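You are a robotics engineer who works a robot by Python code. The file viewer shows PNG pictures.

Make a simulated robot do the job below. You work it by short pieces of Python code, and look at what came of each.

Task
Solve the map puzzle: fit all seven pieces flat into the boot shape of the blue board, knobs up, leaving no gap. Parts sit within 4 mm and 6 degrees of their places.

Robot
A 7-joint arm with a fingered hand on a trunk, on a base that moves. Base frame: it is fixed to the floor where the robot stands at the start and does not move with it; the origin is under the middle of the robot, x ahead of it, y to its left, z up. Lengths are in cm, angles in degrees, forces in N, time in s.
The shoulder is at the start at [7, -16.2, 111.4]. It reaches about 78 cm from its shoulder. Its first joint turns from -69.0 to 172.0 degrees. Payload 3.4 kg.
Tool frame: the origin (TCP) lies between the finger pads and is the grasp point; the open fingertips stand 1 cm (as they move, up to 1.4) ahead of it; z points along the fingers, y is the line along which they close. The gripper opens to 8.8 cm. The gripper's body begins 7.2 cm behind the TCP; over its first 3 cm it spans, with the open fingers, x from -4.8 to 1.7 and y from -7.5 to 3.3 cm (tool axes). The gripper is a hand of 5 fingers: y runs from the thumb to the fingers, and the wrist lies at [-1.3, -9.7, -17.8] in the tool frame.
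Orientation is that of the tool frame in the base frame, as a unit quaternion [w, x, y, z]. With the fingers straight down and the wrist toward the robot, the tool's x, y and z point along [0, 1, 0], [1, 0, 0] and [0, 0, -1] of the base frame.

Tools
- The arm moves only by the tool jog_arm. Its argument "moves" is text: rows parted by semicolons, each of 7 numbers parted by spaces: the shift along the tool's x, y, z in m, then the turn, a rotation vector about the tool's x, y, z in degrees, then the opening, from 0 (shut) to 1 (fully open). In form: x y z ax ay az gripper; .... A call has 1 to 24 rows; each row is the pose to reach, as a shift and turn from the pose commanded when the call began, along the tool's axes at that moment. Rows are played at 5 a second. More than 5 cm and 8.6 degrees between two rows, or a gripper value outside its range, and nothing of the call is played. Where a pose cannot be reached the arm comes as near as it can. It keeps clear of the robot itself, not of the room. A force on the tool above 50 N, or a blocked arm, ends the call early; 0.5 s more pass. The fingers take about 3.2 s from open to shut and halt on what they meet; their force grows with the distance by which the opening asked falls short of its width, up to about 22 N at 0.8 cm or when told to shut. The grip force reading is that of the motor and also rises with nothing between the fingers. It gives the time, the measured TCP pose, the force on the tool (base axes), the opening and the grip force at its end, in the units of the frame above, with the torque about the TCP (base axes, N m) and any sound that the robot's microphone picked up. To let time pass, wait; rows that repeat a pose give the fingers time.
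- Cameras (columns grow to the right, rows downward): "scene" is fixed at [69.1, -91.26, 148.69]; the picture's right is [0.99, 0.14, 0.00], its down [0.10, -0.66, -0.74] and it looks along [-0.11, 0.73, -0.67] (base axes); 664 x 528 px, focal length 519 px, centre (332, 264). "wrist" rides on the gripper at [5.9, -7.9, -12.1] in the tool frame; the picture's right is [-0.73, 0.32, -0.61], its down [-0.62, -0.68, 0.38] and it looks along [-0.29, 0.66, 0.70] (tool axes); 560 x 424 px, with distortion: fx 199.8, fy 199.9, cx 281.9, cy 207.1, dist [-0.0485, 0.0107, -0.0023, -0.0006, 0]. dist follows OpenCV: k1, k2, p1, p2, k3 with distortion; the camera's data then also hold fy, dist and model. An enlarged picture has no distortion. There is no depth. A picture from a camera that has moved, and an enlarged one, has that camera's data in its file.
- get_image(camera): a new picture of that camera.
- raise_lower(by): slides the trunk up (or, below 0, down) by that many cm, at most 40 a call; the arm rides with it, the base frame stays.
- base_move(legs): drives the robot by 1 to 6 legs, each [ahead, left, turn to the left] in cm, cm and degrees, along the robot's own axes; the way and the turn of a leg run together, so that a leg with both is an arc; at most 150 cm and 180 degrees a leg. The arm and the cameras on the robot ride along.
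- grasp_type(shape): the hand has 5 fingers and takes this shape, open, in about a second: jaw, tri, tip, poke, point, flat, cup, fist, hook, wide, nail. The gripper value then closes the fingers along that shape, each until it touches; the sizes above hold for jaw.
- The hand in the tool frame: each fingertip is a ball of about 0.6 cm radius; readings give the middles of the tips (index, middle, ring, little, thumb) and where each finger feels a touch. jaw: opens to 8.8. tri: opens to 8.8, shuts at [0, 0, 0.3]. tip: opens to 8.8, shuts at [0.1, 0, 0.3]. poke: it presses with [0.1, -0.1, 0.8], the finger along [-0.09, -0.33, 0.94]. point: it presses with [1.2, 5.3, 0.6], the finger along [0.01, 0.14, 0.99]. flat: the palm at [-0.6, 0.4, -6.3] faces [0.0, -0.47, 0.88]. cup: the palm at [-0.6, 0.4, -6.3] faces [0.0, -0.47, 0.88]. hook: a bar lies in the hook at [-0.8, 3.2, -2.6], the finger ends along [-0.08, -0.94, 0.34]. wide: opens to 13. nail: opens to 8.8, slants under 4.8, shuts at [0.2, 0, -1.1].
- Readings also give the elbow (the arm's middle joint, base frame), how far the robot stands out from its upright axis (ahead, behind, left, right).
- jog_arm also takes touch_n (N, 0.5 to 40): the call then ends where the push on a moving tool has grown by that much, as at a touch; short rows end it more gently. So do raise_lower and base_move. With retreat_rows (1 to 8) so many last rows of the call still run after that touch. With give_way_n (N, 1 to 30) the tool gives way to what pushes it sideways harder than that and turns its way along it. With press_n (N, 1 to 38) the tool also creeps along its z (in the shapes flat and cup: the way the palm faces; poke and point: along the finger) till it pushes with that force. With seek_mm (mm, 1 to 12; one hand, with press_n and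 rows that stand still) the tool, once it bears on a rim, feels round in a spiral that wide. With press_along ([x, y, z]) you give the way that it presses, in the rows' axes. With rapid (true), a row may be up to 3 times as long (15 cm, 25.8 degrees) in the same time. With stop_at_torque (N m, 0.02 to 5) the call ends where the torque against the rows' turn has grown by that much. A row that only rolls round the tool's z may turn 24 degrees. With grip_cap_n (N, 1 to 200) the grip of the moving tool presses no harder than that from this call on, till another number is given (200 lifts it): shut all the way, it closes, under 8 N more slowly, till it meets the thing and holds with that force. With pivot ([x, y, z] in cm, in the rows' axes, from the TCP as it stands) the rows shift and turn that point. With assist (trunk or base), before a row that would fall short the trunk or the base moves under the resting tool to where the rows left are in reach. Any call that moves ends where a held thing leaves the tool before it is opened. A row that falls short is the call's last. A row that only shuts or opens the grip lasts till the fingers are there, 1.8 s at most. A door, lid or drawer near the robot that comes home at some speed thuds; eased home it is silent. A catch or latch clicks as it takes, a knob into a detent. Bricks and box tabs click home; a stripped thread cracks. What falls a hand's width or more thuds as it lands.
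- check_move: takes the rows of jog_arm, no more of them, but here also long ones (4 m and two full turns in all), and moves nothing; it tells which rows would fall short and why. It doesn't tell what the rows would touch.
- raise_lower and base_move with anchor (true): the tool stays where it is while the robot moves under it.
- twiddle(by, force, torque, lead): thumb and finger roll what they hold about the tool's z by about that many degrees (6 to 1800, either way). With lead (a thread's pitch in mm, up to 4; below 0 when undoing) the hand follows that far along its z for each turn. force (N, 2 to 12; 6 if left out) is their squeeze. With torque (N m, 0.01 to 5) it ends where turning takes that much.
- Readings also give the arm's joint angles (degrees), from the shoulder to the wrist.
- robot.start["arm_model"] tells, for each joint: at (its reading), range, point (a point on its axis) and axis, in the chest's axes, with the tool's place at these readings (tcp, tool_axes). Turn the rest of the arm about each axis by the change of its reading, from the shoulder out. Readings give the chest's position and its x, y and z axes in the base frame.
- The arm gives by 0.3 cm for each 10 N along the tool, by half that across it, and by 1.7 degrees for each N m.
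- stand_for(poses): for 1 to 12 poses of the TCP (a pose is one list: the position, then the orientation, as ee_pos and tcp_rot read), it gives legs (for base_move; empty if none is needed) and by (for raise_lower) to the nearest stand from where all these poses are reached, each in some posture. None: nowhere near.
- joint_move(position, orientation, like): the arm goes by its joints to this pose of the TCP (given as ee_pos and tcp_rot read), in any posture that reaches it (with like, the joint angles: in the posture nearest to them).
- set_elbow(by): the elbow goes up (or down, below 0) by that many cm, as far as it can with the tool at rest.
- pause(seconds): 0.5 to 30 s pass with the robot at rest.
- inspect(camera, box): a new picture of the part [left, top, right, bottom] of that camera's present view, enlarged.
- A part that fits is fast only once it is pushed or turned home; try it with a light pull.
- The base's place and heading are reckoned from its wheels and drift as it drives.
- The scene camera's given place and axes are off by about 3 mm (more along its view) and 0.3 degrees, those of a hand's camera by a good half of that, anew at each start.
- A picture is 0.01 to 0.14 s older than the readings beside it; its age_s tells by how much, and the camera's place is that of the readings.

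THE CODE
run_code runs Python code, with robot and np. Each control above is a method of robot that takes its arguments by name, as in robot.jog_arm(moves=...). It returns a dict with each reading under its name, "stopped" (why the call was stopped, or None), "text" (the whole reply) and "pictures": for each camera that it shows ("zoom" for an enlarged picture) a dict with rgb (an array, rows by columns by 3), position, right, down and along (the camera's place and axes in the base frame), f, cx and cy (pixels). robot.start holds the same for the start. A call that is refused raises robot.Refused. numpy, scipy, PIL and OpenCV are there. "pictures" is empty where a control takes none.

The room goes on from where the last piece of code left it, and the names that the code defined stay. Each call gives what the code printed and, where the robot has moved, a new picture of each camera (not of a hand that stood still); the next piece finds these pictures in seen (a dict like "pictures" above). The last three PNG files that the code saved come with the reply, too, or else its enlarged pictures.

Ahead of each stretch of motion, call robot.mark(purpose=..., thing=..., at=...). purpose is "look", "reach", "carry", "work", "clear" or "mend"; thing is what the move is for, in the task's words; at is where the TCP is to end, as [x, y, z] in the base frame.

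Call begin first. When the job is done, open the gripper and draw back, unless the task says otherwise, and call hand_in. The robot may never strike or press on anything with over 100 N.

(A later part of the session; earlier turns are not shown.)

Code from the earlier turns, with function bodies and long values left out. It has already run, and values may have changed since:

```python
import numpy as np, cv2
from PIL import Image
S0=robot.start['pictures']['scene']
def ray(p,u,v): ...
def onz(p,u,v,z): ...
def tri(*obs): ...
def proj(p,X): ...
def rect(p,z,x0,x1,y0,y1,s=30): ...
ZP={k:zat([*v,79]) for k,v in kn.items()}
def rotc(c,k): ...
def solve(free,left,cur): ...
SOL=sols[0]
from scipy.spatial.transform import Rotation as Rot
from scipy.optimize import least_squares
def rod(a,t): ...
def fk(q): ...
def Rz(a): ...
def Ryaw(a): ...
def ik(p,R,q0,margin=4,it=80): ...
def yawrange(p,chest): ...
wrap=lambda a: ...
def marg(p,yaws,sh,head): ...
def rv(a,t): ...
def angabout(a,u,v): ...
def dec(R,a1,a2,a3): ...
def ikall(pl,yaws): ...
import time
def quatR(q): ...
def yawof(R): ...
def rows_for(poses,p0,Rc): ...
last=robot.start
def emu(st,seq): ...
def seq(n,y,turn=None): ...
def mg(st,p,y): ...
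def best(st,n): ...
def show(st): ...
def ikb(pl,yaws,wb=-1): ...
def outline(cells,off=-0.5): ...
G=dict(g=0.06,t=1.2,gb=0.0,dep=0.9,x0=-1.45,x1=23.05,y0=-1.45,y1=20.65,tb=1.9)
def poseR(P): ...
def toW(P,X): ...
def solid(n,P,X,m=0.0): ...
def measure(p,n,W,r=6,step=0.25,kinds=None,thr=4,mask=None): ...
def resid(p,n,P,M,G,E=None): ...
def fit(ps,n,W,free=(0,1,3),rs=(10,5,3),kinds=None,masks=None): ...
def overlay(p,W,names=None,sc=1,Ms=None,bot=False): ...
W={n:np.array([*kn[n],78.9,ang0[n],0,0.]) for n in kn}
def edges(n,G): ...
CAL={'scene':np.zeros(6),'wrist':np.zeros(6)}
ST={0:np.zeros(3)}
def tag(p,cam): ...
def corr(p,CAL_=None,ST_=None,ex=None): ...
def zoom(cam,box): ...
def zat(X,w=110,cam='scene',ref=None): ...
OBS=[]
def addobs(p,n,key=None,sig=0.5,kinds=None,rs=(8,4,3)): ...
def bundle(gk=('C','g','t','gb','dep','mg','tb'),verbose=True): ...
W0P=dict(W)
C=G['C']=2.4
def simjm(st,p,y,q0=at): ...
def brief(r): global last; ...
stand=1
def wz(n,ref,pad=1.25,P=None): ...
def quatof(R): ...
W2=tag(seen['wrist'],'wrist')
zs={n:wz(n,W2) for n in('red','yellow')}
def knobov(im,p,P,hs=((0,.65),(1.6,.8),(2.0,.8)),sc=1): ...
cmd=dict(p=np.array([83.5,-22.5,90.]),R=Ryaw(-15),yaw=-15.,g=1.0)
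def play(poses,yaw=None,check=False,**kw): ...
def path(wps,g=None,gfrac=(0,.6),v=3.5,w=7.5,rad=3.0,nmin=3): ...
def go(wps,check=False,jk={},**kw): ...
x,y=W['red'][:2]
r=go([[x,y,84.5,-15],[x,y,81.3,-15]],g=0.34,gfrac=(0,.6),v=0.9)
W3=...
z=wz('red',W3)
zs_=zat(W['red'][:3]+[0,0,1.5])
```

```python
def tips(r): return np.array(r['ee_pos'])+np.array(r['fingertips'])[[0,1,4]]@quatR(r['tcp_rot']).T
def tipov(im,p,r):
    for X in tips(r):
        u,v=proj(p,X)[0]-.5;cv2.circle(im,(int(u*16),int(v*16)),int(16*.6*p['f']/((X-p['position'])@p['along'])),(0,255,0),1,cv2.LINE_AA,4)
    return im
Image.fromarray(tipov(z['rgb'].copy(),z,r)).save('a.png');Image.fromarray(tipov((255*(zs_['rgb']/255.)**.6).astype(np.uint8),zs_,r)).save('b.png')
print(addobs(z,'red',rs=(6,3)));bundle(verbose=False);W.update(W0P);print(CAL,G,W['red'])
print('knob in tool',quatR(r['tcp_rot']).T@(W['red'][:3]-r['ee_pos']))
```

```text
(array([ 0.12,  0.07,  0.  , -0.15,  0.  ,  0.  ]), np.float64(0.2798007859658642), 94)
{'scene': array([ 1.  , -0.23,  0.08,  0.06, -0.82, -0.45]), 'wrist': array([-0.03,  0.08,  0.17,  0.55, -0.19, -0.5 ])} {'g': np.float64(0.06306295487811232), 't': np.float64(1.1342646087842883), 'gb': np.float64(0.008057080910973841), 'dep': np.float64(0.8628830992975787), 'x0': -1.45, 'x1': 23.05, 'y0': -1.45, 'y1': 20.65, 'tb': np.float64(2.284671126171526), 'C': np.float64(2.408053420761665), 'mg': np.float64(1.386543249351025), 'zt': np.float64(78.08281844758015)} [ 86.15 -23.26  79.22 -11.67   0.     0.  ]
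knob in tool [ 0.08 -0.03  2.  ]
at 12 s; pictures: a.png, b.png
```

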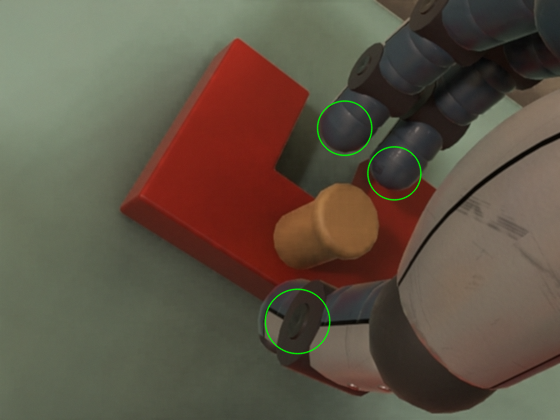

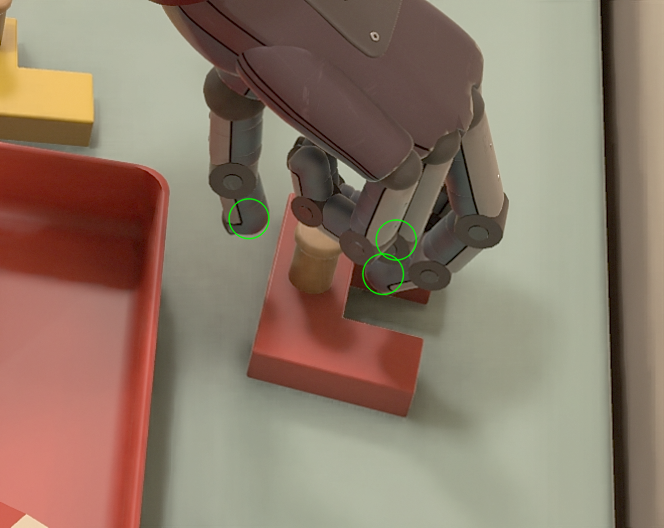

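```python
from scipy.sparse import lil_matrix
EX={}
def shot(p): return tuple(np.round(p['raw']['position'],2)) if p['cam']=='wrist' else None
def bundle(gk=('g','t','gb','dep','mg','tb'),verbose=True):
    keys=sorted({o['key'] for o in OBS});sk=[k for k in ST if k!=stand];sh=sorted({shot(o['p']) for o in OBS}-{None})
    x0=np.r_[CAL['scene'],CAL['wrist'],[G[k] for k in gk],G['zt'],np.ravel([ST[k] for k in sk]),np.ravel([W0P[k][[0,1,3]] for k in keys]),np.ravel([EX.get(k,np.zeros(6)) for k in sh])]
    ns=6*len(sh)
    def un(x):
        cal={'scene':x[:6],'wrist':x[6:12]};g=dict(G);i=12
        for k in gk:g[k]=x[i];i+=1
        g['zt']=x[i];i+=1;st={stand:np.zeros(3)}
        for k in sk:st[k]=x[i:i+3];i+=3
        w={}
        for k in keys:w[k]=np.array([x[i],x[i+1],g['zt']+(g['tb'] if k=='board' else g['t']),x[i+2],0,0]);i+=3
        return cal,g,st,w,dict(zip(sh,x[i:].reshape(-1,6)))
    def f(x,per=False):
        cal,g,st,w,ex=un(x);E={k:edges(k,g) for k in keys};R=[]
        for o in OBS:
            r=resid(corr(o['p'],cal,st,ex.get(shot(o['p']))),o['n'],w[o['key']],o['M'],g,E[o['n']])
            if per:R.append(r);continue
            r=r/o['sig'];r=r*np.sqrt(2/(np.sqrt(1+r*r)+1));R.append(r*min(1,np.sqrt(25/len(r))))
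        if per:return R
        return np.concatenate(R+[x[:6]/[.3,.3,.5,.3,.3,.3],x[6:12]/[.18,.18,.3,.18,.18,.18],x[-ns:]/np.tile([.08,.08,.08,.15,.15,.15],len(sh))])
    s=least_squares(f,x0,x_scale='jac',max_nfev=25);cal,g,st,w,ex=un(s.x);R=f(s.x,True)
    CAL.update(cal);G.update(g);ST.update(st);W0P.update(w);EX.update(ex)
    print(CAL,ST,{k:round(float(G[k]),3) for k in gk+('zt',)})
    if verbose:
        print(np.array(list(ex.values())))
        for k in keys:print(k,w[k])
G['C']=2.4;t0=time.time();bundle();W.update(W0P);print(time.time()-t0)
def grab(n,dz=1.38,cap=12):
    p0=cmd['p'].copy();p1=np.array([*W[n][:2],W[n][2]+dz]);g0=cmd['g']
    ps=[(p0+(p1-p0)*a,cmd['R'],g) for a,g in [(.6,g0-.05),(1,g0-.11),(1,0)]]
    return play(ps,grip_cap_n=cap)
r=grab('red');print(r['text'])
```

```text
{'scene': array([ 0.11,  0.13, -0.13,  0.09, -0.26,  0.11]), 'wrist': array([0.13, 0.03, 0.17, 0.11, 0.11, 0.06])} {0: array([ 0.37, -0.32, -0.2 ]), 1: array([0., 0., 0.])} {'g': 0.062, 't': 1.128, 'gb': 0.01, 'dep': 0.859, 'mg': 1.397, 'tb': 2.231, 'zt': 78.249}
[[-0.04  0.02  0.03 -0.11 -0.01 -0.03]
 [ 0.02 -0.04  0.01 -0.    0.06 -0.02]
 [-0.01 -0.02  0.03  0.1   0.03  0.1 ]
 [ 0.05  0.04 -0.07  0.1  -0.01 -0.01]]
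board [66.74 -2.76 80.48 -6.26  0.    0.  ]
green [ 62.77 -33.26  79.38  -5.88   0.     0.  ]
orange [ 56.   -24.08  79.38 -12.39   0.     0.  ]
pink [56.69  1.67 79.38  0.68  0.    0.  ]
purple [57.35 -9.6  79.38 29.24  0.    0.  ]
red [ 86.15 -23.45  79.38 -12.28   0.     0.  ]
white [ 53.54 -56.49  79.38 -34.43   0.     0.  ]
yellow [ 76.2  -13.92  79.38   0.61   0.     0.  ]
2.2157933712005615
{'stopped': None, 'time': 14.5, 'ee_pos': [86.15, -23.38, 80.76], 'contact_force': [-0.1, 0.5, 1.1], 'gripper_width': 0.64, 'grip_force': 8.6, 'joint angles': [-13.2, 52.5, 0.3, 76.4, 21.1, -45.7, 62.0]} yaw -14.63 tilt [0. 0.]
time: 14.5
ee_pos: [86.15, -23.38, 80.76]
tcp_rot: [0.0, 0.791, 0.611, 0.0]
contact_force: [-0.1, 0.5, 1.1]
moment: [0.01, -0.01, 0.0]
gripper_width: 0.64
grip_force: 8.6
shape: tri
fingertips: [[0.81, 0.79, 0.31], [-0.67, 0.9, 0.34], [-2.14, -0.62, -4.99], [-2.99, -0.71, -5.5], [0.04, -0.9, 0.18]]
touch: [[0.48, 0.43, 0.27], [-0.49, 0.59, 0.28], -, -, [-0.01, -0.62, 0.06]]
joint angles: [-13.2, 52.5, 0.3, 76.4, 21.1, -45.7, 62.0]
elbow: [54.2, -30.96, 109.5]
joints allow a turn about the tool's z of: [50.0, -30.0]
trunk travel left (down, up): [-77.1, 16.9]
robot x, y, heading: [24.1, -2.99, 39.4]
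stands out: [38.4, 26.1, 26.1, 59.8]
chest position: [24.2, -3.23, 128.4]
chest axes: [[0.772, 0.6356, 0.0002], [-0.6356, 0.772, 0.0025], [0.0014, -0.002, 1.0]]
at 15 s; pictures: scene, wrist
```

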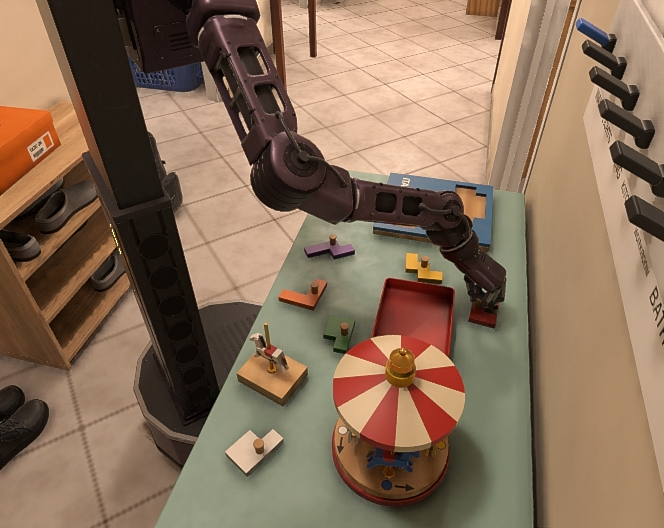

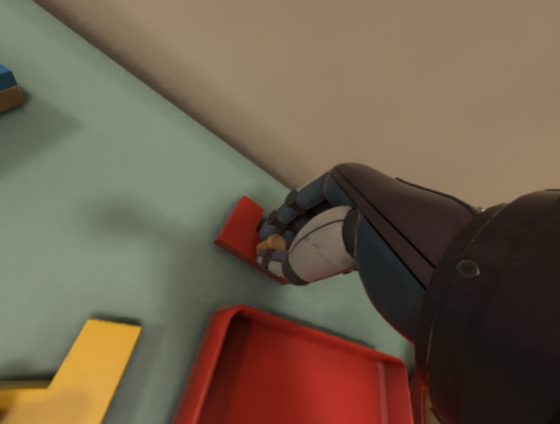

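```python
def wimg(): return tag(robot.get_image(camera='wrist')['pictures']['wrist'],'wrist')
def gam(im,g=.65): return (255*(im/255.)**g).astype(np.uint8)
def side(*ims):
    h=max(i.shape[0] for i in ims);return np.hstack([np.pad(i,((0,h-i.shape[0]),(0,0),(0,0))) for i in ims])
corr(S0);Wc=wimg();z=wz('red',Wc);zs_=zat(W['red'][:3]+[0,0,1.5])
ims=[]
for p in(z,zs_):
    Wt=dict(W);Ms,e=fit([p],'red',Wt,rs=(10,5,3));print(Wt['red']-W['red'],e);ims.append(gam(overlay(p,Wt,['red'],Ms=Ms[0])))
    Ms,e=fit([p],'red',Wt,free=range(6),rs=(5,3));print(Wt['red']-W['red'],e)
Image.fromarray(side(*ims)).save('a.png')
def target(n):
    k,o=SOL[n];b=W['board'];p=toW(b,[(o[0]+.5)*C,(o[1]+.5)*C,G['t']-G['dep']])[0];return np.array([*p,b[3]+90*k,0,0])
print({n:target(n) for n in SOL})
T=target('red');yw=-15+T[3]-W['red'][3]
go([[*cmd['p'][:2],86,-15],[T[0],T[1],86,yw],[T[0],T[1],83.6,yw]],check=True)
```

```text
[0.01 0.14 0.   0.87 0.   0.  ] 0.3282177749839928
[-0.    0.15  0.05  0.71 -0.11  1.4 ] 0.16271327631541976
[ 0.04  0.08  0.   -0.34  0.    0.  ] 0.36097918196034035
[ 0.26  0.9  -0.84  0.52  1.13  0.92] 0.22662873969649533
{'red': array([70.97,  2.81, 80.75, 83.74,  0.  ,  0.  ]), 'yellow': array([73.1 ,  0.17, 80.75, 83.74,  0.  ,  0.  ]), 'green': array([78.39,  4.41, 80.75, -6.26,  0.  ,  0.  ]), 'purple': array([ 81.04,   6.54,  80.75, 173.74,   0.  ,   0.  ]), 'pink': array([ 83.16,   3.89,  80.75, 173.74,   0.  ,   0.  ]), 'orange': array([86.07,  8.4 , 80.75, 83.74,  0.  ,  0.  ]), 'white': array([ 86.33,  10.79,  80.75, 263.74,   0.  ,   0.  ])}
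18 rows: every row is in reach
at 15 s; pictures: scene, wrist, a.png
```

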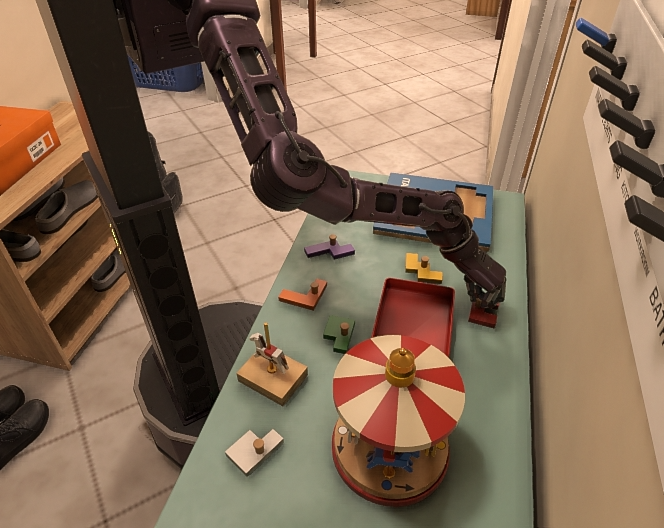

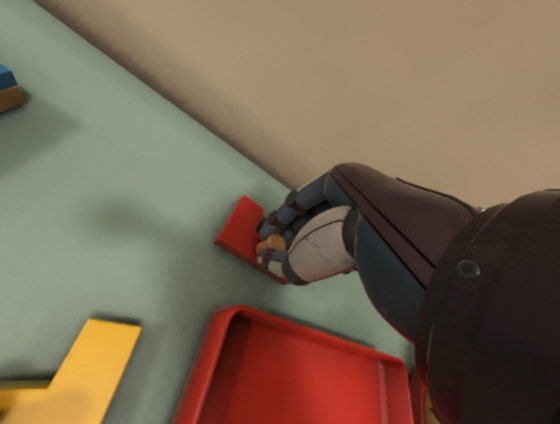

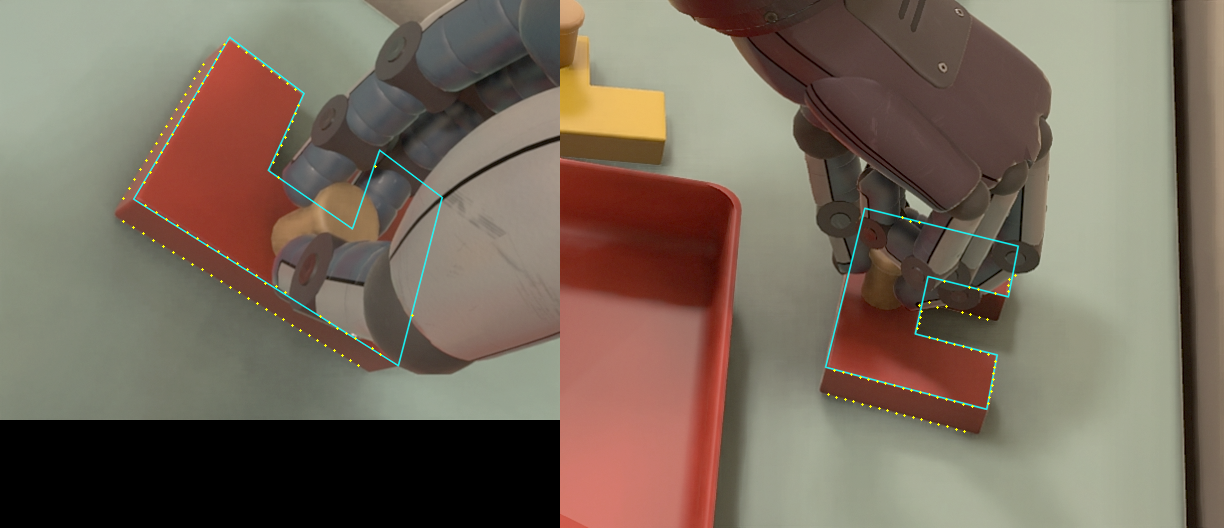

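```python
robot.mark(purpose='carry',thing='red puzzle piece',at=[float(T[0]),float(T[1]),82.1])
r=go([[*cmd['p'][:2],86,-15],[T[0],T[1],86,yw],[T[0],T[1],83.5,yw]]);print(r['fingertips'],r.get('touch'))
W['red']=np.array([T[0],T[1],83.5-1.38,T[3],0,0])
Wc=wimg();z=wz('red',Wc,1.5);zb=wz('board',Wc,1.0);zs_=zat(W['red'][:3]+[2,0,0])
Image.fromarray(side(gam(overlay(z,W,['red','board'])),gam(overlay(zs_,W,['red','board'])))).save('a.png');Image.fromarray(overlay(zb,W,['board'])).save('b.png')
```

```text
{'stopped': None, 'time': 18.5, 'ee_pos': [71.15, 2.83, 83.5], 'contact_force': [-0.4, -0.2, -0.7], 'gripper_width': 0.57, 'grip_force': 8.3, 'joint angles': [11.3, 61.8, -44.4, 99.5, 67.0, -31.8, -19.2]} yaw 80.94 tilt [-0.11  0.01]
[[0.8, 0.79, 0.31], [-0.87, 0.92, 0.37], [-2.11, -0.45, -5.47], [-3.12, -0.5, -5.93], [0.04, -0.9, 0.18]] [[0.39, 0.58, 0.26], [-0.52, 0.71, 0.37], None, None, [0.0, -0.53, 0.16]]
at 19 s; pictures: scene, wrist, a.png, b.png
```

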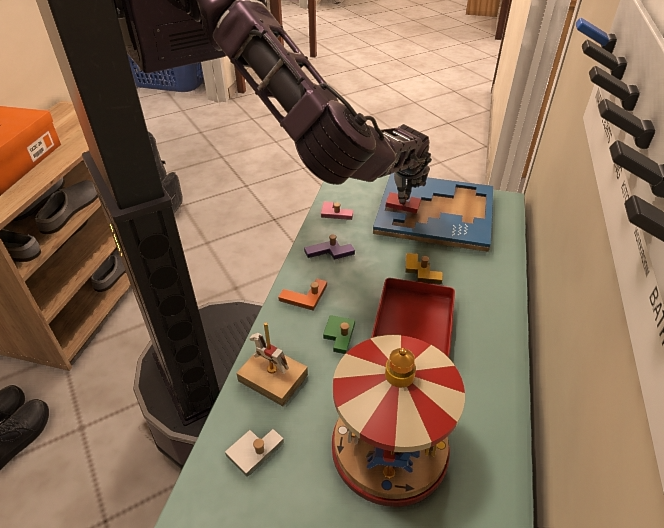

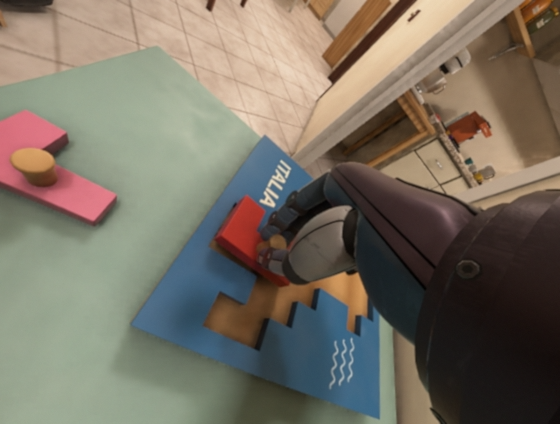

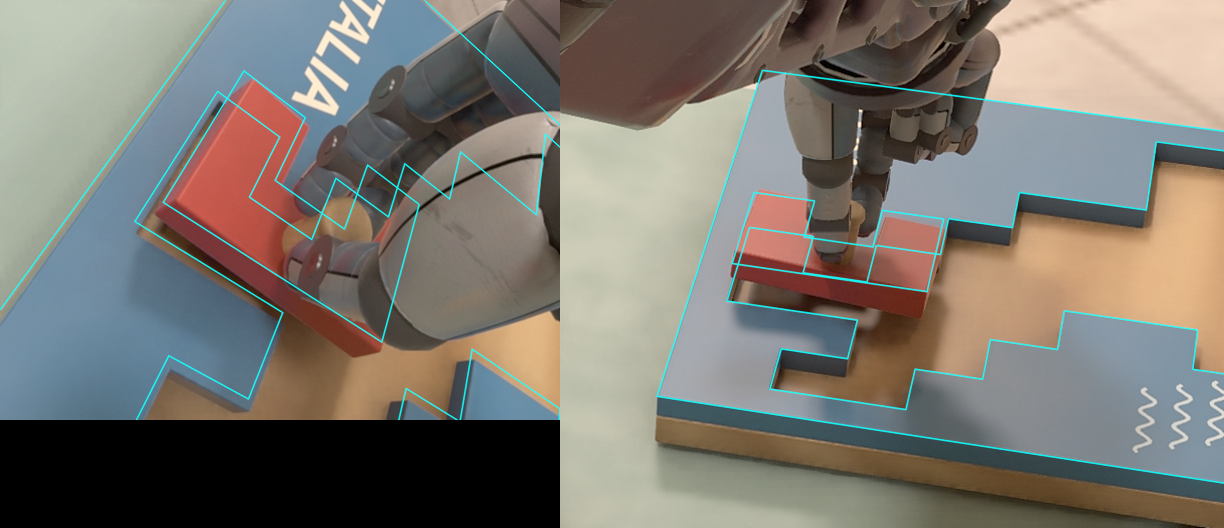

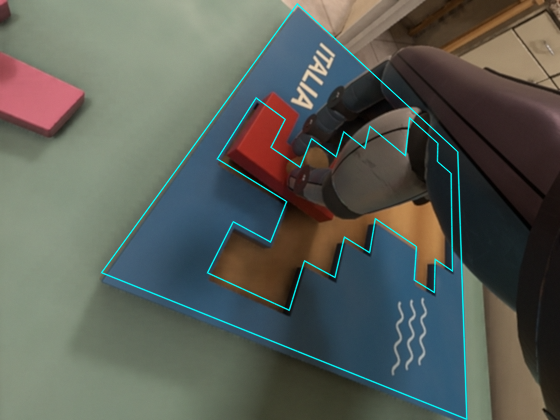

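```python
def camray(p,uv):
    R=np.stack([p['right'],p['down'],p['along']],1);return np.array([R.T@ray(p,*x)[1] for x in uv])
HM=np.vstack([camray(z,[(470,0),(383,62),(365,85),(362,108),(328,123),(312,145),(296,170),(291,205),(281,235),(281,277),(299,298),(358,328),(384,351),(440,355),(560,332)]),
 camray(Wc,[(353,274),(363,299),(383,327),(410,347),(411,380),(428,424),(560,424),(560,186),(520,190),(480,205),(440,188),(400,175),(375,161),(345,159),(328,166)])])
def handmask(p):
    uv=np.c_[p['cx']+p['f']*HM[:,0]/HM[:,2],p['cy']+p['f']*HM[:,1]/HM[:,2]];m=np.zeros(p['rgb'].shape[:2],np.uint8)
    cv2.fillPoly(m,[uv.astype(np.int32)],1);p['mask']=cv2.dilate(m,np.ones((5,5),np.uint8))>0;return p
def regshot(ps,names=('board',),rs=(12,7,4,3)):
    ex=np.zeros(6)
    for r_ in rs:
        O=[(p,n,measure(corr(p,ex=ex),n,W,r_,mask=p.get('mask'))) for p in (ps[:1] if r_>7 else ps) for n in names];O=[o for o in O if len(o[2])]
        def f(x):
            R=np.concatenate([resid(corr(p,ex=x),n,W[n],M,G) for p,n,M in O])
            k=max(.6,r_/5);return np.r_[np.sign(R)*np.sqrt(np.log1p((R/k)**2)),x/[.3,.3,.3,.25,.25,.25]]
        s=least_squares(f,ex);ex=s.x
    for p in ps:corr(p,ex=ex)
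    print('shot',ex,np.median(abs(s.fun)).round(2),[len(o[2]) for o in O]);return ex,O
handmask(z);handmask(zb)
ex,O=regshot([zb,z])
OBS.append(dict(p=zb,n='board',key='board',M=O[0][2],sig=.5));EX[shot(zb)]=ex
held=W['red'].copy();bundle();W.update(W0P);W['red']=held
corr(S0);corr(zs_);ex,O=regshot([zb,z])
Wt=dict(W);Ms,e=fit([zs_],'board',Wt,rs=(4,3));print('board in scene',Wt['board']-W['board'])
Ms,e=fit([z,zs_],'red',W,free=range(6),rs=(12,8,5,3,3));print(W['red'],e,'target',target('red'))
Image.fromarray(side(gam(overlay(z,W,['red'],Ms=Ms[0],bot=True)),gam(overlay(zs_,W,['red'],Ms=Ms[1],bot=True,sc=2)[250:750,250:900]))).save('a.png');Image.fromarray(overlay(zb,W,['board'],Ms=O[0][2])).save('b.png')
```

```text
shot [-0.05 -0.31  0.09 -0.06 -0.07 -0.13] 0.23 [314, 61]
{'scene': array([ 0.21,  0.21, -0.15,  0.09, -0.23,  0.14]), 'wrist': array([ 0.16, -0.06,  0.31,  0.08,  0.14,  0.06])} {0: array([ 0.37, -0.31, -0.21]), 1: array([0., 0., 0.])} {'g': 0.062, 't': 1.128, 'gb': 0.009, 'dep': 0.857, 'mg': 1.396, 'tb': 2.234, 'zt': 78.205}
[[-0.05  0.03  0.03 -0.1  -0.03 -0.  ]
 [-0.01 -0.05  0.03  0.    0.   -0.07]
 [ 0.06  0.02 -0.01 -0.05  0.1  -0.03]
 [-0.01 -0.04  0.04  0.1   0.03  0.13]
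 [ 0.05  0.03 -0.06  0.1  -0.01  0.01]]
board [66.92 -2.81 80.44 -6.32  0.    0.  ]
green [ 62.92 -33.3   79.33  -5.94   0.     0.  ]
orange [ 56.16 -24.11  79.33 -12.45   0.     0.  ]
pink [56.88  1.64 79.33  0.62  0.    0.  ]
purple [57.53 -9.64 79.33 29.18  0.    0.  ]
red [ 86.31 -23.51  79.33 -12.33   0.     0.  ]
white [ 53.67 -56.52  79.33 -34.49   0.     0.  ]
yellow [ 76.37 -13.97  79.33   0.55   0.     0.  ]
shot [ 0.02 -0.09  0.02 -0.07 -0.1  -0.08] 0.24 [318, 66]
board in scene [-0.01  0.    0.   -0.01  0.    0.  ]
[71.18  2.9  82.15 81.74 -4.    4.03] 0.3325468252992404 target [71.16  2.76 80.71 83.68  0.    0.  ]
at 19 s; pictures: a.png, b.png
```

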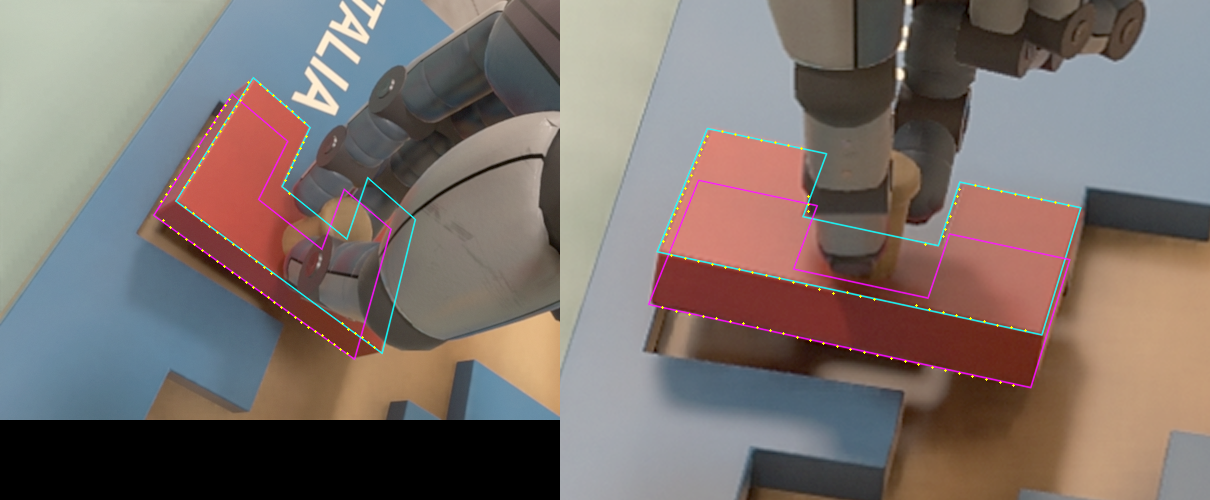

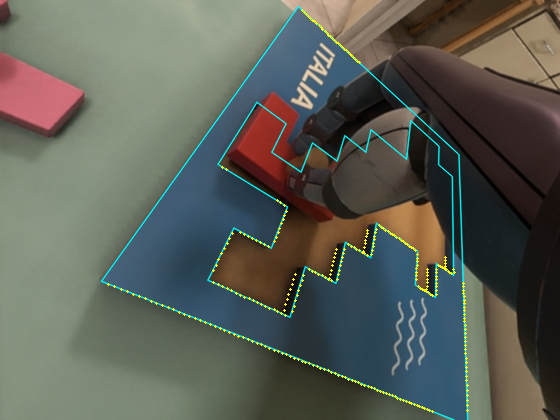

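```python
def look(n,rs=(12,8,5,3,3),show=True,add=False):
    global z,zb,zs_,Wc
    corr(S0);Wc=wimg();z=handmask(wz(n,Wc,1.4));zb=handmask(wz('board',Wc,1.0));zs_=zat(W[n][:3])
    ex,O=regshot([zb,z])
    if add: OBS.append(dict(p=zb,n='board',key='board',M=O[0][2],sig=.5));EX[shot(zb)]=ex
    Wt=dict(W);Ms,e=fit([zs_],'board',Wt,rs=(4,3));print('board in scene',Wt['board']-W['board'])
    Ms,e=fit([z,zs_],n,W,free=range(6),rs=rs);T=target(n)
    bot=toW(W[n],[0,0,-G['t']])[0];d=Rz(-W['board'][3])@(bot-T[:3]+[0,0,G['t']])
    print(n,W[n],'res %.2f'%e,[len(m) for m in Ms],'| bottom off (board axes)',d,'dyaw %.2f'%wrap(W[n][3]-T[3]))
    if show: Image.fromarray(side(gam(overlay(z,W,[n],Ms=Ms[0])),gam(overlay(zs_,W,[n],Ms=Ms[1],sc=2)[270:790,330:1000]))).save('a.png')
def align(n,h,bias=(0,0),nr=3,byaw=0,**kw):
    T=target(n);T[:3]+=Rz(W['board'][3])@[*bias,h];T[3]+=byaw
    dR=poseR(T)@poseR(W[n]).T;tcp=np.array(last['ee_pos']);dp=T[:3]+dR@(tcp-W[n][:3])-tcp;v=Rot.from_matrix(dR).as_rotvec()
    ps=[(cmd['p']+dp*[a,a,a*a],Rot.from_rotvec(v*a).as_matrix()@cmd['R'],0) for a in np.arange(1,nr+1)/nr]
    print('shift',dp,'turn',np.degrees(v));r=play(ps,yaw=cmd['yaw']+np.degrees(v[2]),**kw);W[n]=T;return r
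r=align('red',G['dep']+0.2);look('red')
```

```text
shift [-0.11 -0.24 -0.4 ] turn [ 4.07 -3.96  1.94]
{'stopped': None, 'time': 20.3, 'ee_pos': [70.86, 2.67, 83.02], 'contact_force': [0.0, 0.4, 0.7], 'gripper_width': 0.57, 'grip_force': 8.1, 'joint angles': [7.7, 63.0, -44.5, 99.9, 67.8, -23.1, -24.3]} yaw 82.88 tilt [3.82 4.23]
shot [ 0.09 -0.01  0.03 -0.14 -0.   -0.1 ] 0.23 [256, 83]
board in scene [-0.01  0.    0.   -0.01  0.    0.  ]
red [71.01  2.79 81.69 83.68  0.35  0.08] res 0.35 [93, 88] | bottom off (board axes) [-0.15  0.02  0.98] dyaw -0.01
at 20 s; pictures: scene, wrist, a.png
```

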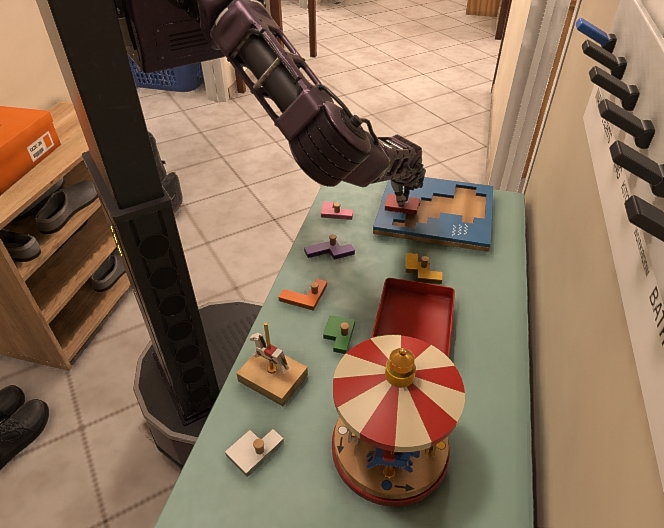

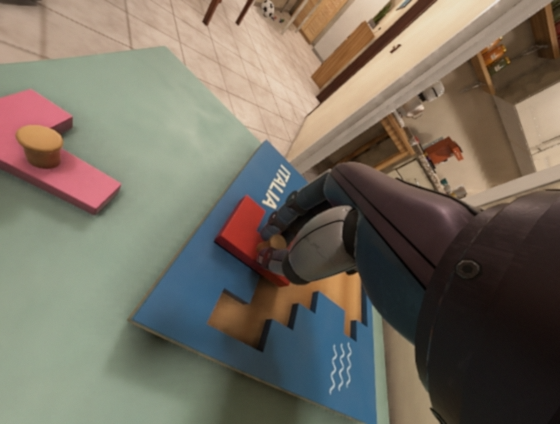

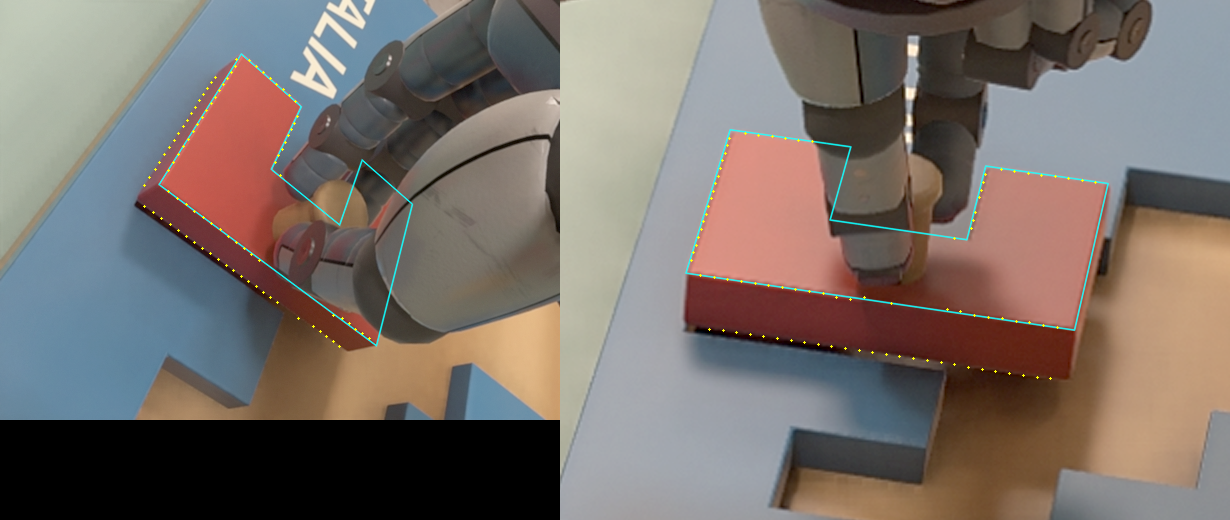

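```python
def insert(n,bias=(0,0),extra=0.12,touch=5,byaw=0):
    T=target(n);T[:3]+=Rz(W['board'][3])@[*bias,0];T[3]+=byaw
    dR=poseR(T)@poseR(W[n]).T;tcp=np.array(last['ee_pos']);dp=T[:3]+dR@(tcp-W[n][:3])-tcp-[0,0,extra];v=Rot.from_matrix(dR).as_rotvec()
    ps=[(cmd['p']+dp*[a,a,b],Rot.from_rotvec(v*a).as_matrix()@cmd['R'],0) for a,b in[(1,0),(1,.08),(1,.25),(1,.5),(1,.78),(1,1)]]
    print('shift',dp,'turn',np.degrees(v));r=play(ps,yaw=cmd['yaw']+np.degrees(v[2]),touch_n=touch)
    T[2]=W[n][2]+r['ee_pos'][2]-tcp[2];W[n]=T
    if r['stopped']:cmd['p'][2]=r['ee_pos'][2]
    return r
r=insert('red',bias=(-0.01,0.01));look('red')
```

```text
shift [ 0.13 -0.01 -1.1 ] turn [-0.35 -0.08  0.01]
{'stopped': "stopped in row 6: the force on the tool changed by as much as was asked; the commanded pose now lies on the row's line, as far along as the tool got", 'time': 22.0, 'ee_pos': [71.0, 2.58, 82.68], 'contact_force': [0.8, 0.0, 0.0], 'gripper_width': 0.59, 'grip_force': 11.9, 'joint angles': [8.2, 62.5, -44.8, 99.0, 67.9, -23.5, -24.8]} yaw 83.00 tilt [3.91 3.89]
time: 22.0
ee_pos: [71.0, 2.58, 82.68]
tcp_rot: [0.032, 0.061, 0.997, 0.036]
contact_force: [0.8, 0.0, 0.0]
moment: [0.03, -0.02, -0.02]
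gripper_width: 0.59
grip_force: 11.9
shape: tri
fingertips: [[0.79, 0.73, 0.31], [-0.87, 0.92, 0.37], [-2.11, -0.45, -5.47], [-3.12, -0.5, -5.93], [0.01, -0.77, 0.21]]
touch: [[0.34, 0.54, 0.19], [-0.53, 0.69, 0.27], -, -, [-0.15, -0.49, 0.17]]
joint angles: [8.2, 62.5, -44.8, 99.0, 67.9, -23.5, -24.8]
elbow: [59.96, -28.71, 112.89]
joints allow a turn about the tool's z of: [0.0, 0.0]
trunk travel left (down, up): [-77.1, 16.9]
robot x, y, heading: [24.1, -2.99, 39.4]
stands out: [44.1, 26.1, 26.1, 50.2]
chest position: [24.15, -3.16, 128.43]
chest axes: [[0.772, 0.6357, -0.0001], [-0.6357, 0.772, 0.0022], [0.0015, -0.0016, 1.0]]
stopped in row 6: the force on the tool changed by as much as was asked; the commanded pose now lies on the row's line, as far along as the tool got
shot [ 0.09  0.02 -0.04 -0.1  -0.08 -0.17] 0.2 [251, 77]
board in scene [-0.01 -0.    0.   -0.01  0.    0.  ]
red [71.16  2.77 81.38 84.32 -0.54  1.77] res 0.26 [73, 71] | bottom off (board axes) [-0.03  0.    0.67] dyaw 0.63
at 22 s; pictures: scene, wrist, a.png
```

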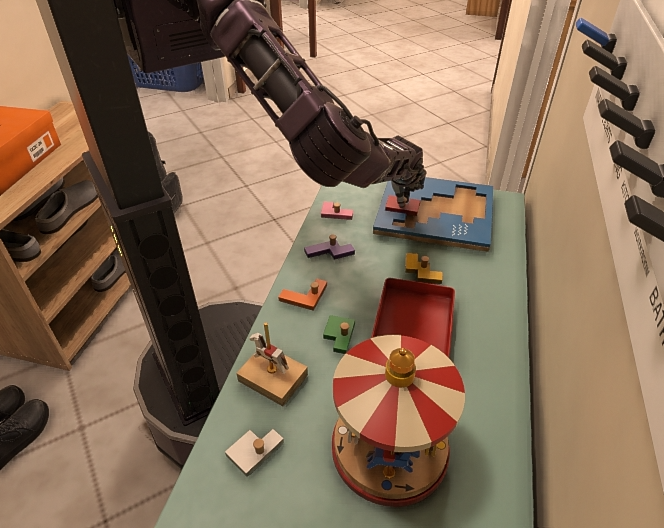

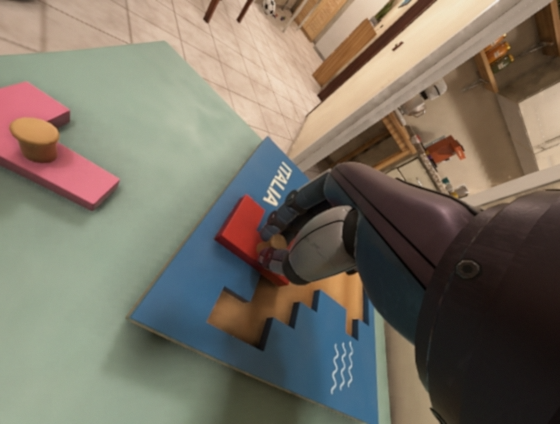

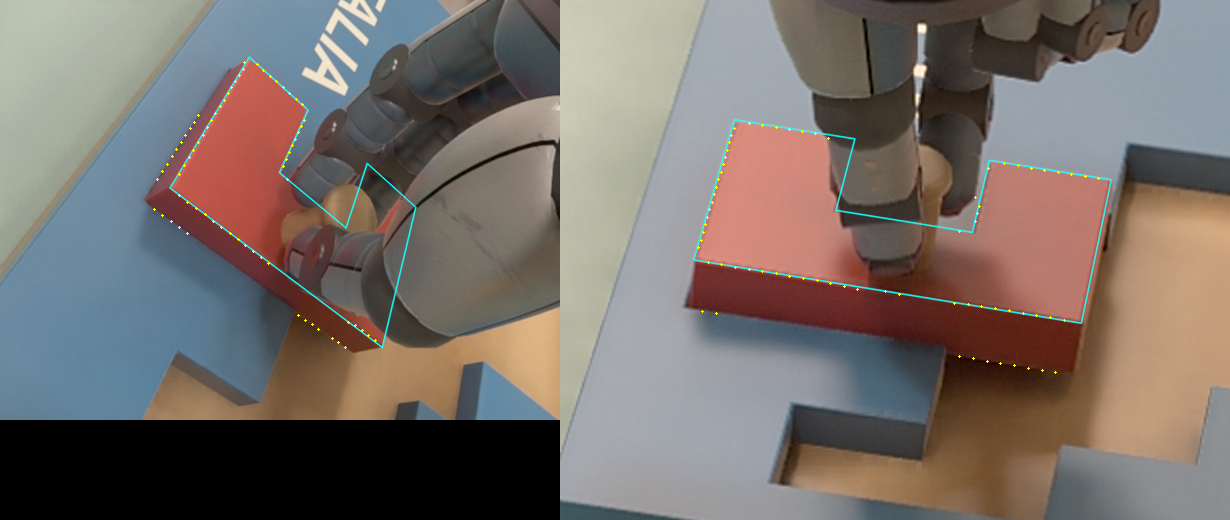

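```python
def lower(n,d,touch=8,nr=4,lat=(0,0),dyaw=0):
    tcp=np.array(last['ee_pos']);L=Rz(W['board'][3])@[*lat,0]
    ps=[(cmd['p']+[0,0,-d*a]+L*min(1,2*a),Rz(dyaw*min(1,2*a))@cmd['R'],0) for a in np.arange(1,nr+1)/nr]
    r=play(ps,touch_n=touch,yaw=cmd['yaw']+dyaw);W[n]=W[n].copy();W[n][2]+=r['ee_pos'][2]-tcp[2]
    if r['stopped']:cmd['p'][2]=r['ee_pos'][2]
    return r
r=lower('red',0.75,dyaw=-0.4);look('red')
```

```text
{'stopped': None, 'time': 23.1, 'ee_pos': [70.88, 2.65, 82.04], 'contact_force': [-0.2, 0.2, 1.4], 'gripper_width': 0.7, 'grip_force': 9.2, 'joint angles': [8.3, 61.7, -45.3, 97.6, 68.6, -22.8, -26.3]} yaw 83.00 tilt [3.91 3.89]
shot [ 0.15 -0.02  0.15 -0.1  -0.07 -0.05] 0.22 [239, 91]
board in scene [-0.01 -0.    0.   -0.01  0.    0.  ]
red [71.15  2.77 80.69 83.62  0.03 -0.4 ] res 0.42 [57, 69] | bottom off (board axes) [ 0.    0.01 -0.02] dyaw -0.07
at 23 s; pictures: scene, wrist, a.png
```

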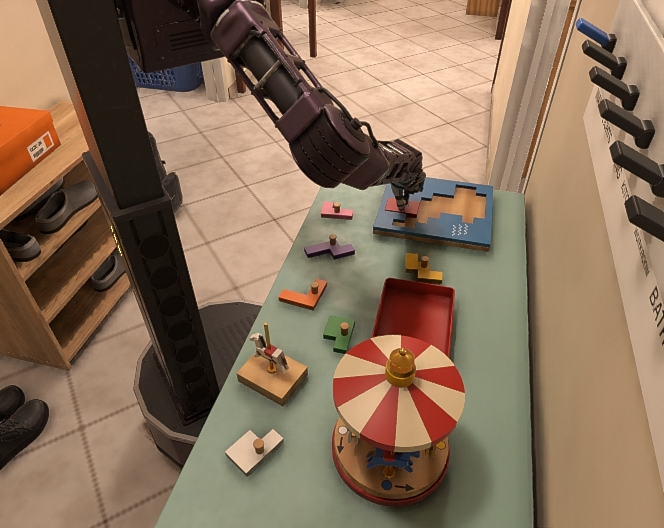

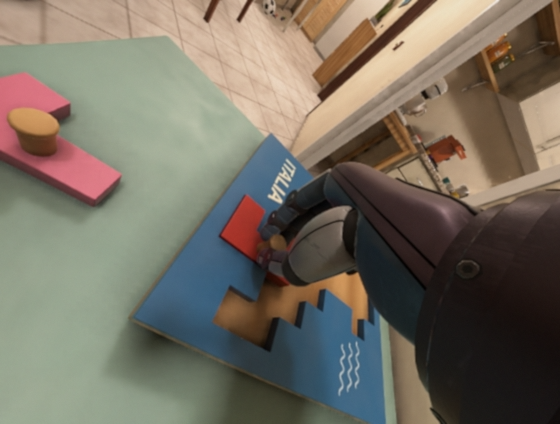

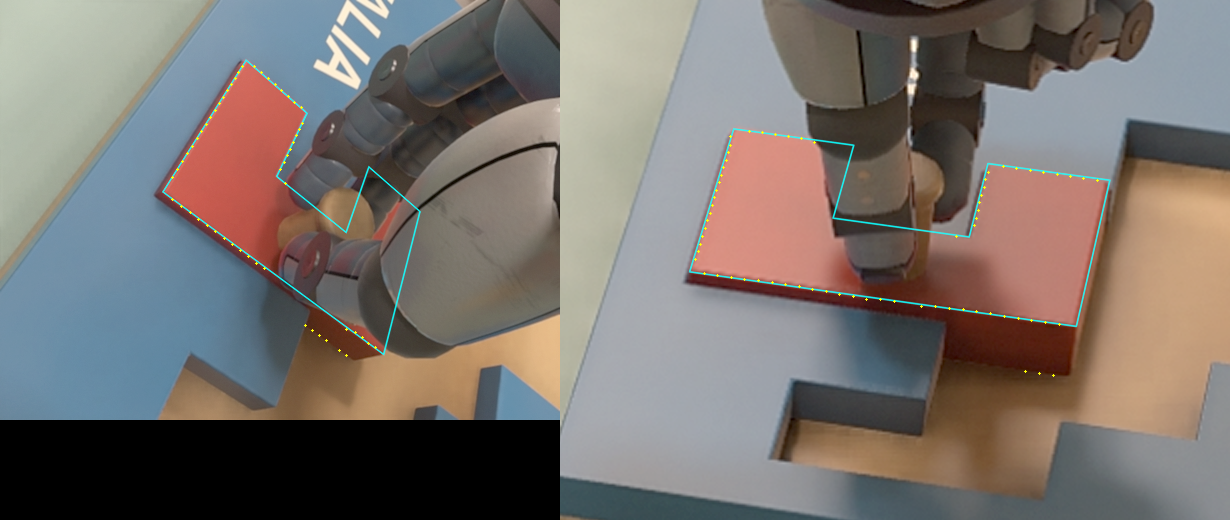

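```python
_path=path
def path(wps,tilt=(0,0),**kw):
    ps,ys_=_path(wps,**kw);n=len(ps)
    v0=Rot.from_matrix(Ryaw(cmd['yaw']).T@cmd['R']).as_rotvec();v1=np.radians([*tilt,0]);a=np.interp(np.arange(1,n+1)/n,[.2,.8],[0,1])
    return [(p,R@Rot.from_rotvec(v0*(1-t)+v1*t).as_matrix(),g) for (p,R,g),t in zip(ps,a)],ys_
def release(n,g=0.27):
    robot.mark(purpose='clear',thing=n+' puzzle piece',at=[*map(float,cmd['p'])])
    r=play([(cmd['p'].copy(),cmd['R'],g)]);print(r['fingertips'],r.get('touch'));return r
def reach(n,yaw,via=(),h=86,g=0.32,check=False):
    x,y,zt=W[n][:3]
    if not check:robot.mark(purpose='reach',thing=n+' puzzle piece',at=[float(x),float(y),float(zt+1.38)])
    return go([[*cmd['p'][:2],h+1,cmd['yaw']],*via,[x,y,h,yaw],[x,y,zt+1.7,yaw]],g=g,gfrac=(.3,.6),rad=2.2,check=check)
def prelook(n):
    global z
    Wc=wimg();z=handmask(wz(n,Wc,1.3));Wt=dict(W);Ms,e=fit([z],n,Wt,rs=(16,10,5,3));print('seen-model',Wt[n]-W[n],e,len(Ms[0]))
    print('knob in tool',quatR(last['tcp_rot']).T@(Wt[n][:3]-last['ee_pos']),'world',Wt[n][:3]-last['ee_pos'],'ee-cmd',last['ee_pos']-cmd['p'])
    Image.fromarray(gam(tipov(overlay(z,Wt,[n],Ms=Ms[0]),z,last))).save('a.png');return Wt[n][:3]-last['ee_pos']
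def placed(ns):
    corr(S0);zz=zat(np.mean([target(n)[:3] for n in ns],0))
    Wt=dict(W);fit([zz],'board',Wt,rs=(4,3));print('board',Wt['board']-W['board'])
    for n in ns:W[n]=target(n)
    for n in ns:
        Ms,e=fit([zz],n,W,rs=(4,3),kinds=['ptop']);T=target(n);print(n,Rz(-W['board'][3])@(W[n]-T)[:3],'%.2f'%(W[n][3]-T[3]),round(e,2),len(Ms[0]))
    Image.fromarray(zz['rgb']).save('b.png')
reach('yellow',-20,check=True)
release('red');r=reach('yellow',-20)
if r: d=prelook('yellow');placed(['red'])
```

```text
19 rows: every row is in reach
{'stopped': None, 'time': 24.4, 'ee_pos': [70.98, 2.57, 81.89], 'contact_force': [-0.3, 0.8, 0.1], 'gripper_width': 2.53, 'grip_force': 0.0, 'joint angles': [8.4, 61.6, -45.5, 97.3, 69.0, -22.8, -26.7]} yaw 83.00 tilt [3.91 3.89]
[[0.76, 1.78, 0.37], [-0.67, 1.91, 0.4], [-2.1, -0.55, -4.94], [-2.98, -0.72, -5.42], [0.01, -1.77, 0.25]] None
{'stopped': None, 'time': 29.4, 'ee_pos': [76.34, -14.16, 81.0], 'contact_force': [0.0, -0.3, 0.3], 'gripper_width': 2.83, 'grip_force': 0.0, 'joint angles': [-18.8, 33.6, 6.1, 103.3, -0.3, -69.7, 69.2]} yaw -19.63 tilt [-0.39  0.15]
seen-model [-0.06  0.    0.   -0.03  0.    0.  ] 0.3057356800596125 83
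knob in tool [ 0.17 -0.09  1.67] world [-0.04  0.19 -1.67] ee-cmd [-0.03 -0.19 -0.03]
board [-0.01 -0.    0.   -0.02  0.    0.  ]
red [-0.09  0.21  0.  ] -0.07 1.06 16
at 29 s; pictures: scene, wrist, a.png, b.png
```

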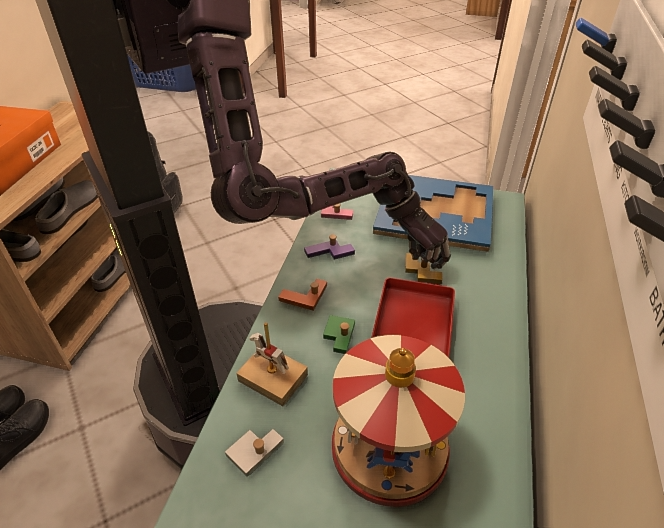

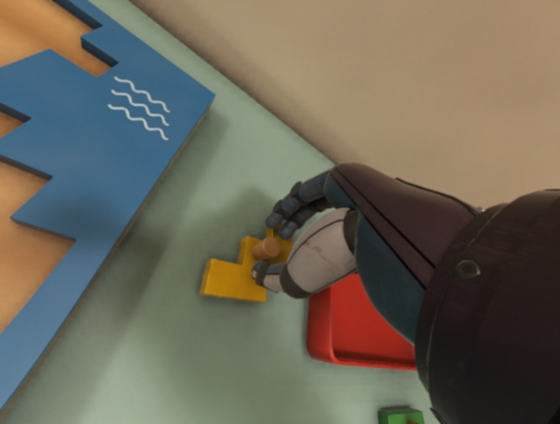

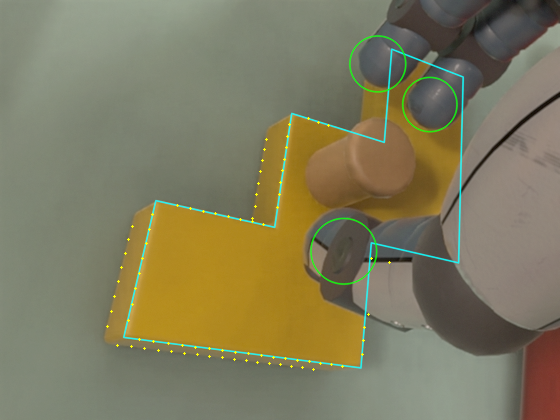

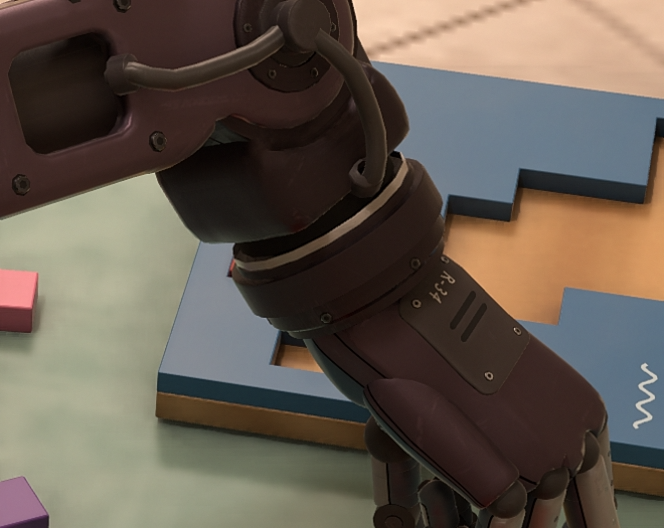

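```python
W['red']=target('red')
def grab(n,d,dz=1.38,cap=12,k=.7):
    p0=cmd['p'].copy();p1=p0+[k*d[0],k*d[1],d[2]+dz];g0=cmd['g']
    r=play([(p0+(p1-p0)*a,cmd['R'],g) for a,g in [(.6,g0-.05),(1,g0-.1),(1,0)]],grip_cap_n=cap);print(r['fingertips'],r.get('touch'));return r
def carry(n,turn=None,via=(),h=86.5,hov=1.45,check=False,tilt=(0,0)):
    T=target(n);t=wrap(T[3]-W[n][3]) if turn is None else turn+wrap(T[3]-W[n][3]-turn);y0=cmd['yaw'];yw=y0+t
    if not check:robot.mark(purpose='carry',thing=n+' puzzle piece',at=[float(T[0]),float(T[1]),float(T[2]+1.38)])
    r=go([[*cmd['p'][:2],h,y0],*[[*v[:3],y0+v[3]*t] for v in via],[T[0],T[1],87,yw],[T[0],T[1],T[2]+1.38+hov,yw]],rad=2.0,check=check,tilt=tilt)
    if r:W[n]=T+[0,0,hov,0,0,0];print(r['fingertips'],r.get('touch'))
    return r
r=grab('yellow',d)
if r.get('touch') and sum(t is not None for t in r['touch'])==3:
    r=carry('yellow')
    if r:look('yellow',rs=(20,12,8,5,3,3),add=True)
```

```text
{'stopped': None, 'time': 31.5, 'ee_pos': [76.38, -13.84, 80.83], 'contact_force': [0.3, -0.7, 0.8], 'gripper_width': 0.47, 'grip_force': 9.5, 'joint angles': [-18.4, 33.2, 5.7, 102.9, -0.9, -69.5, 69.4]} yaw -19.63 tilt [-0.39  0.15]
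[[0.77, 0.69, 0.27], [-0.81, 0.76, 0.33], [-2.02, -0.51, -4.89], [-2.99, -0.68, -5.51], [0.01, -1.03, 0.3]] [[0.55, 0.45, 0.22], [-0.48, 0.48, 0.46], None, None, [0.03, -0.73, 0.1]]
{'stopped': None, 'time': 35.3, 'ee_pos': [73.27, 0.07, 83.66], 'contact_force': [0.2, 0.2, -1.5], 'gripper_width': 0.39, 'grip_force': 11.6, 'joint angles': [-2.6, 59.3, -27.2, 101.7, 49.8, -34.2, 2.8]} yaw 63.04 tilt [0.03 0.11]
[[0.73, 0.67, 0.28], [-0.66, 0.82, 0.41], [-2.04, -0.35, -5.48], [-3.15, -0.41, -5.97], [0.09, -0.9, 0.2]] [[0.39, 0.49, 0.27], [-0.53, 0.6, 0.4], None, None, [0.02, -0.63, 0.18]]
shot [ 0.13  0.06  0.05 -0.08 -0.13 -0.18] 0.12 [137, 6]
board in scene [-0.01 -0.01  0.    0.    0.    0.  ]
yellow [73.35 -0.02 82.24 82.21 -2.78  6.48] res 0.43 [86, 99] | bottom off (board axes) [-0.04 -0.19  1.54] dyaw -1.48
at 35 s; pictures: scene, wrist, a.png
```

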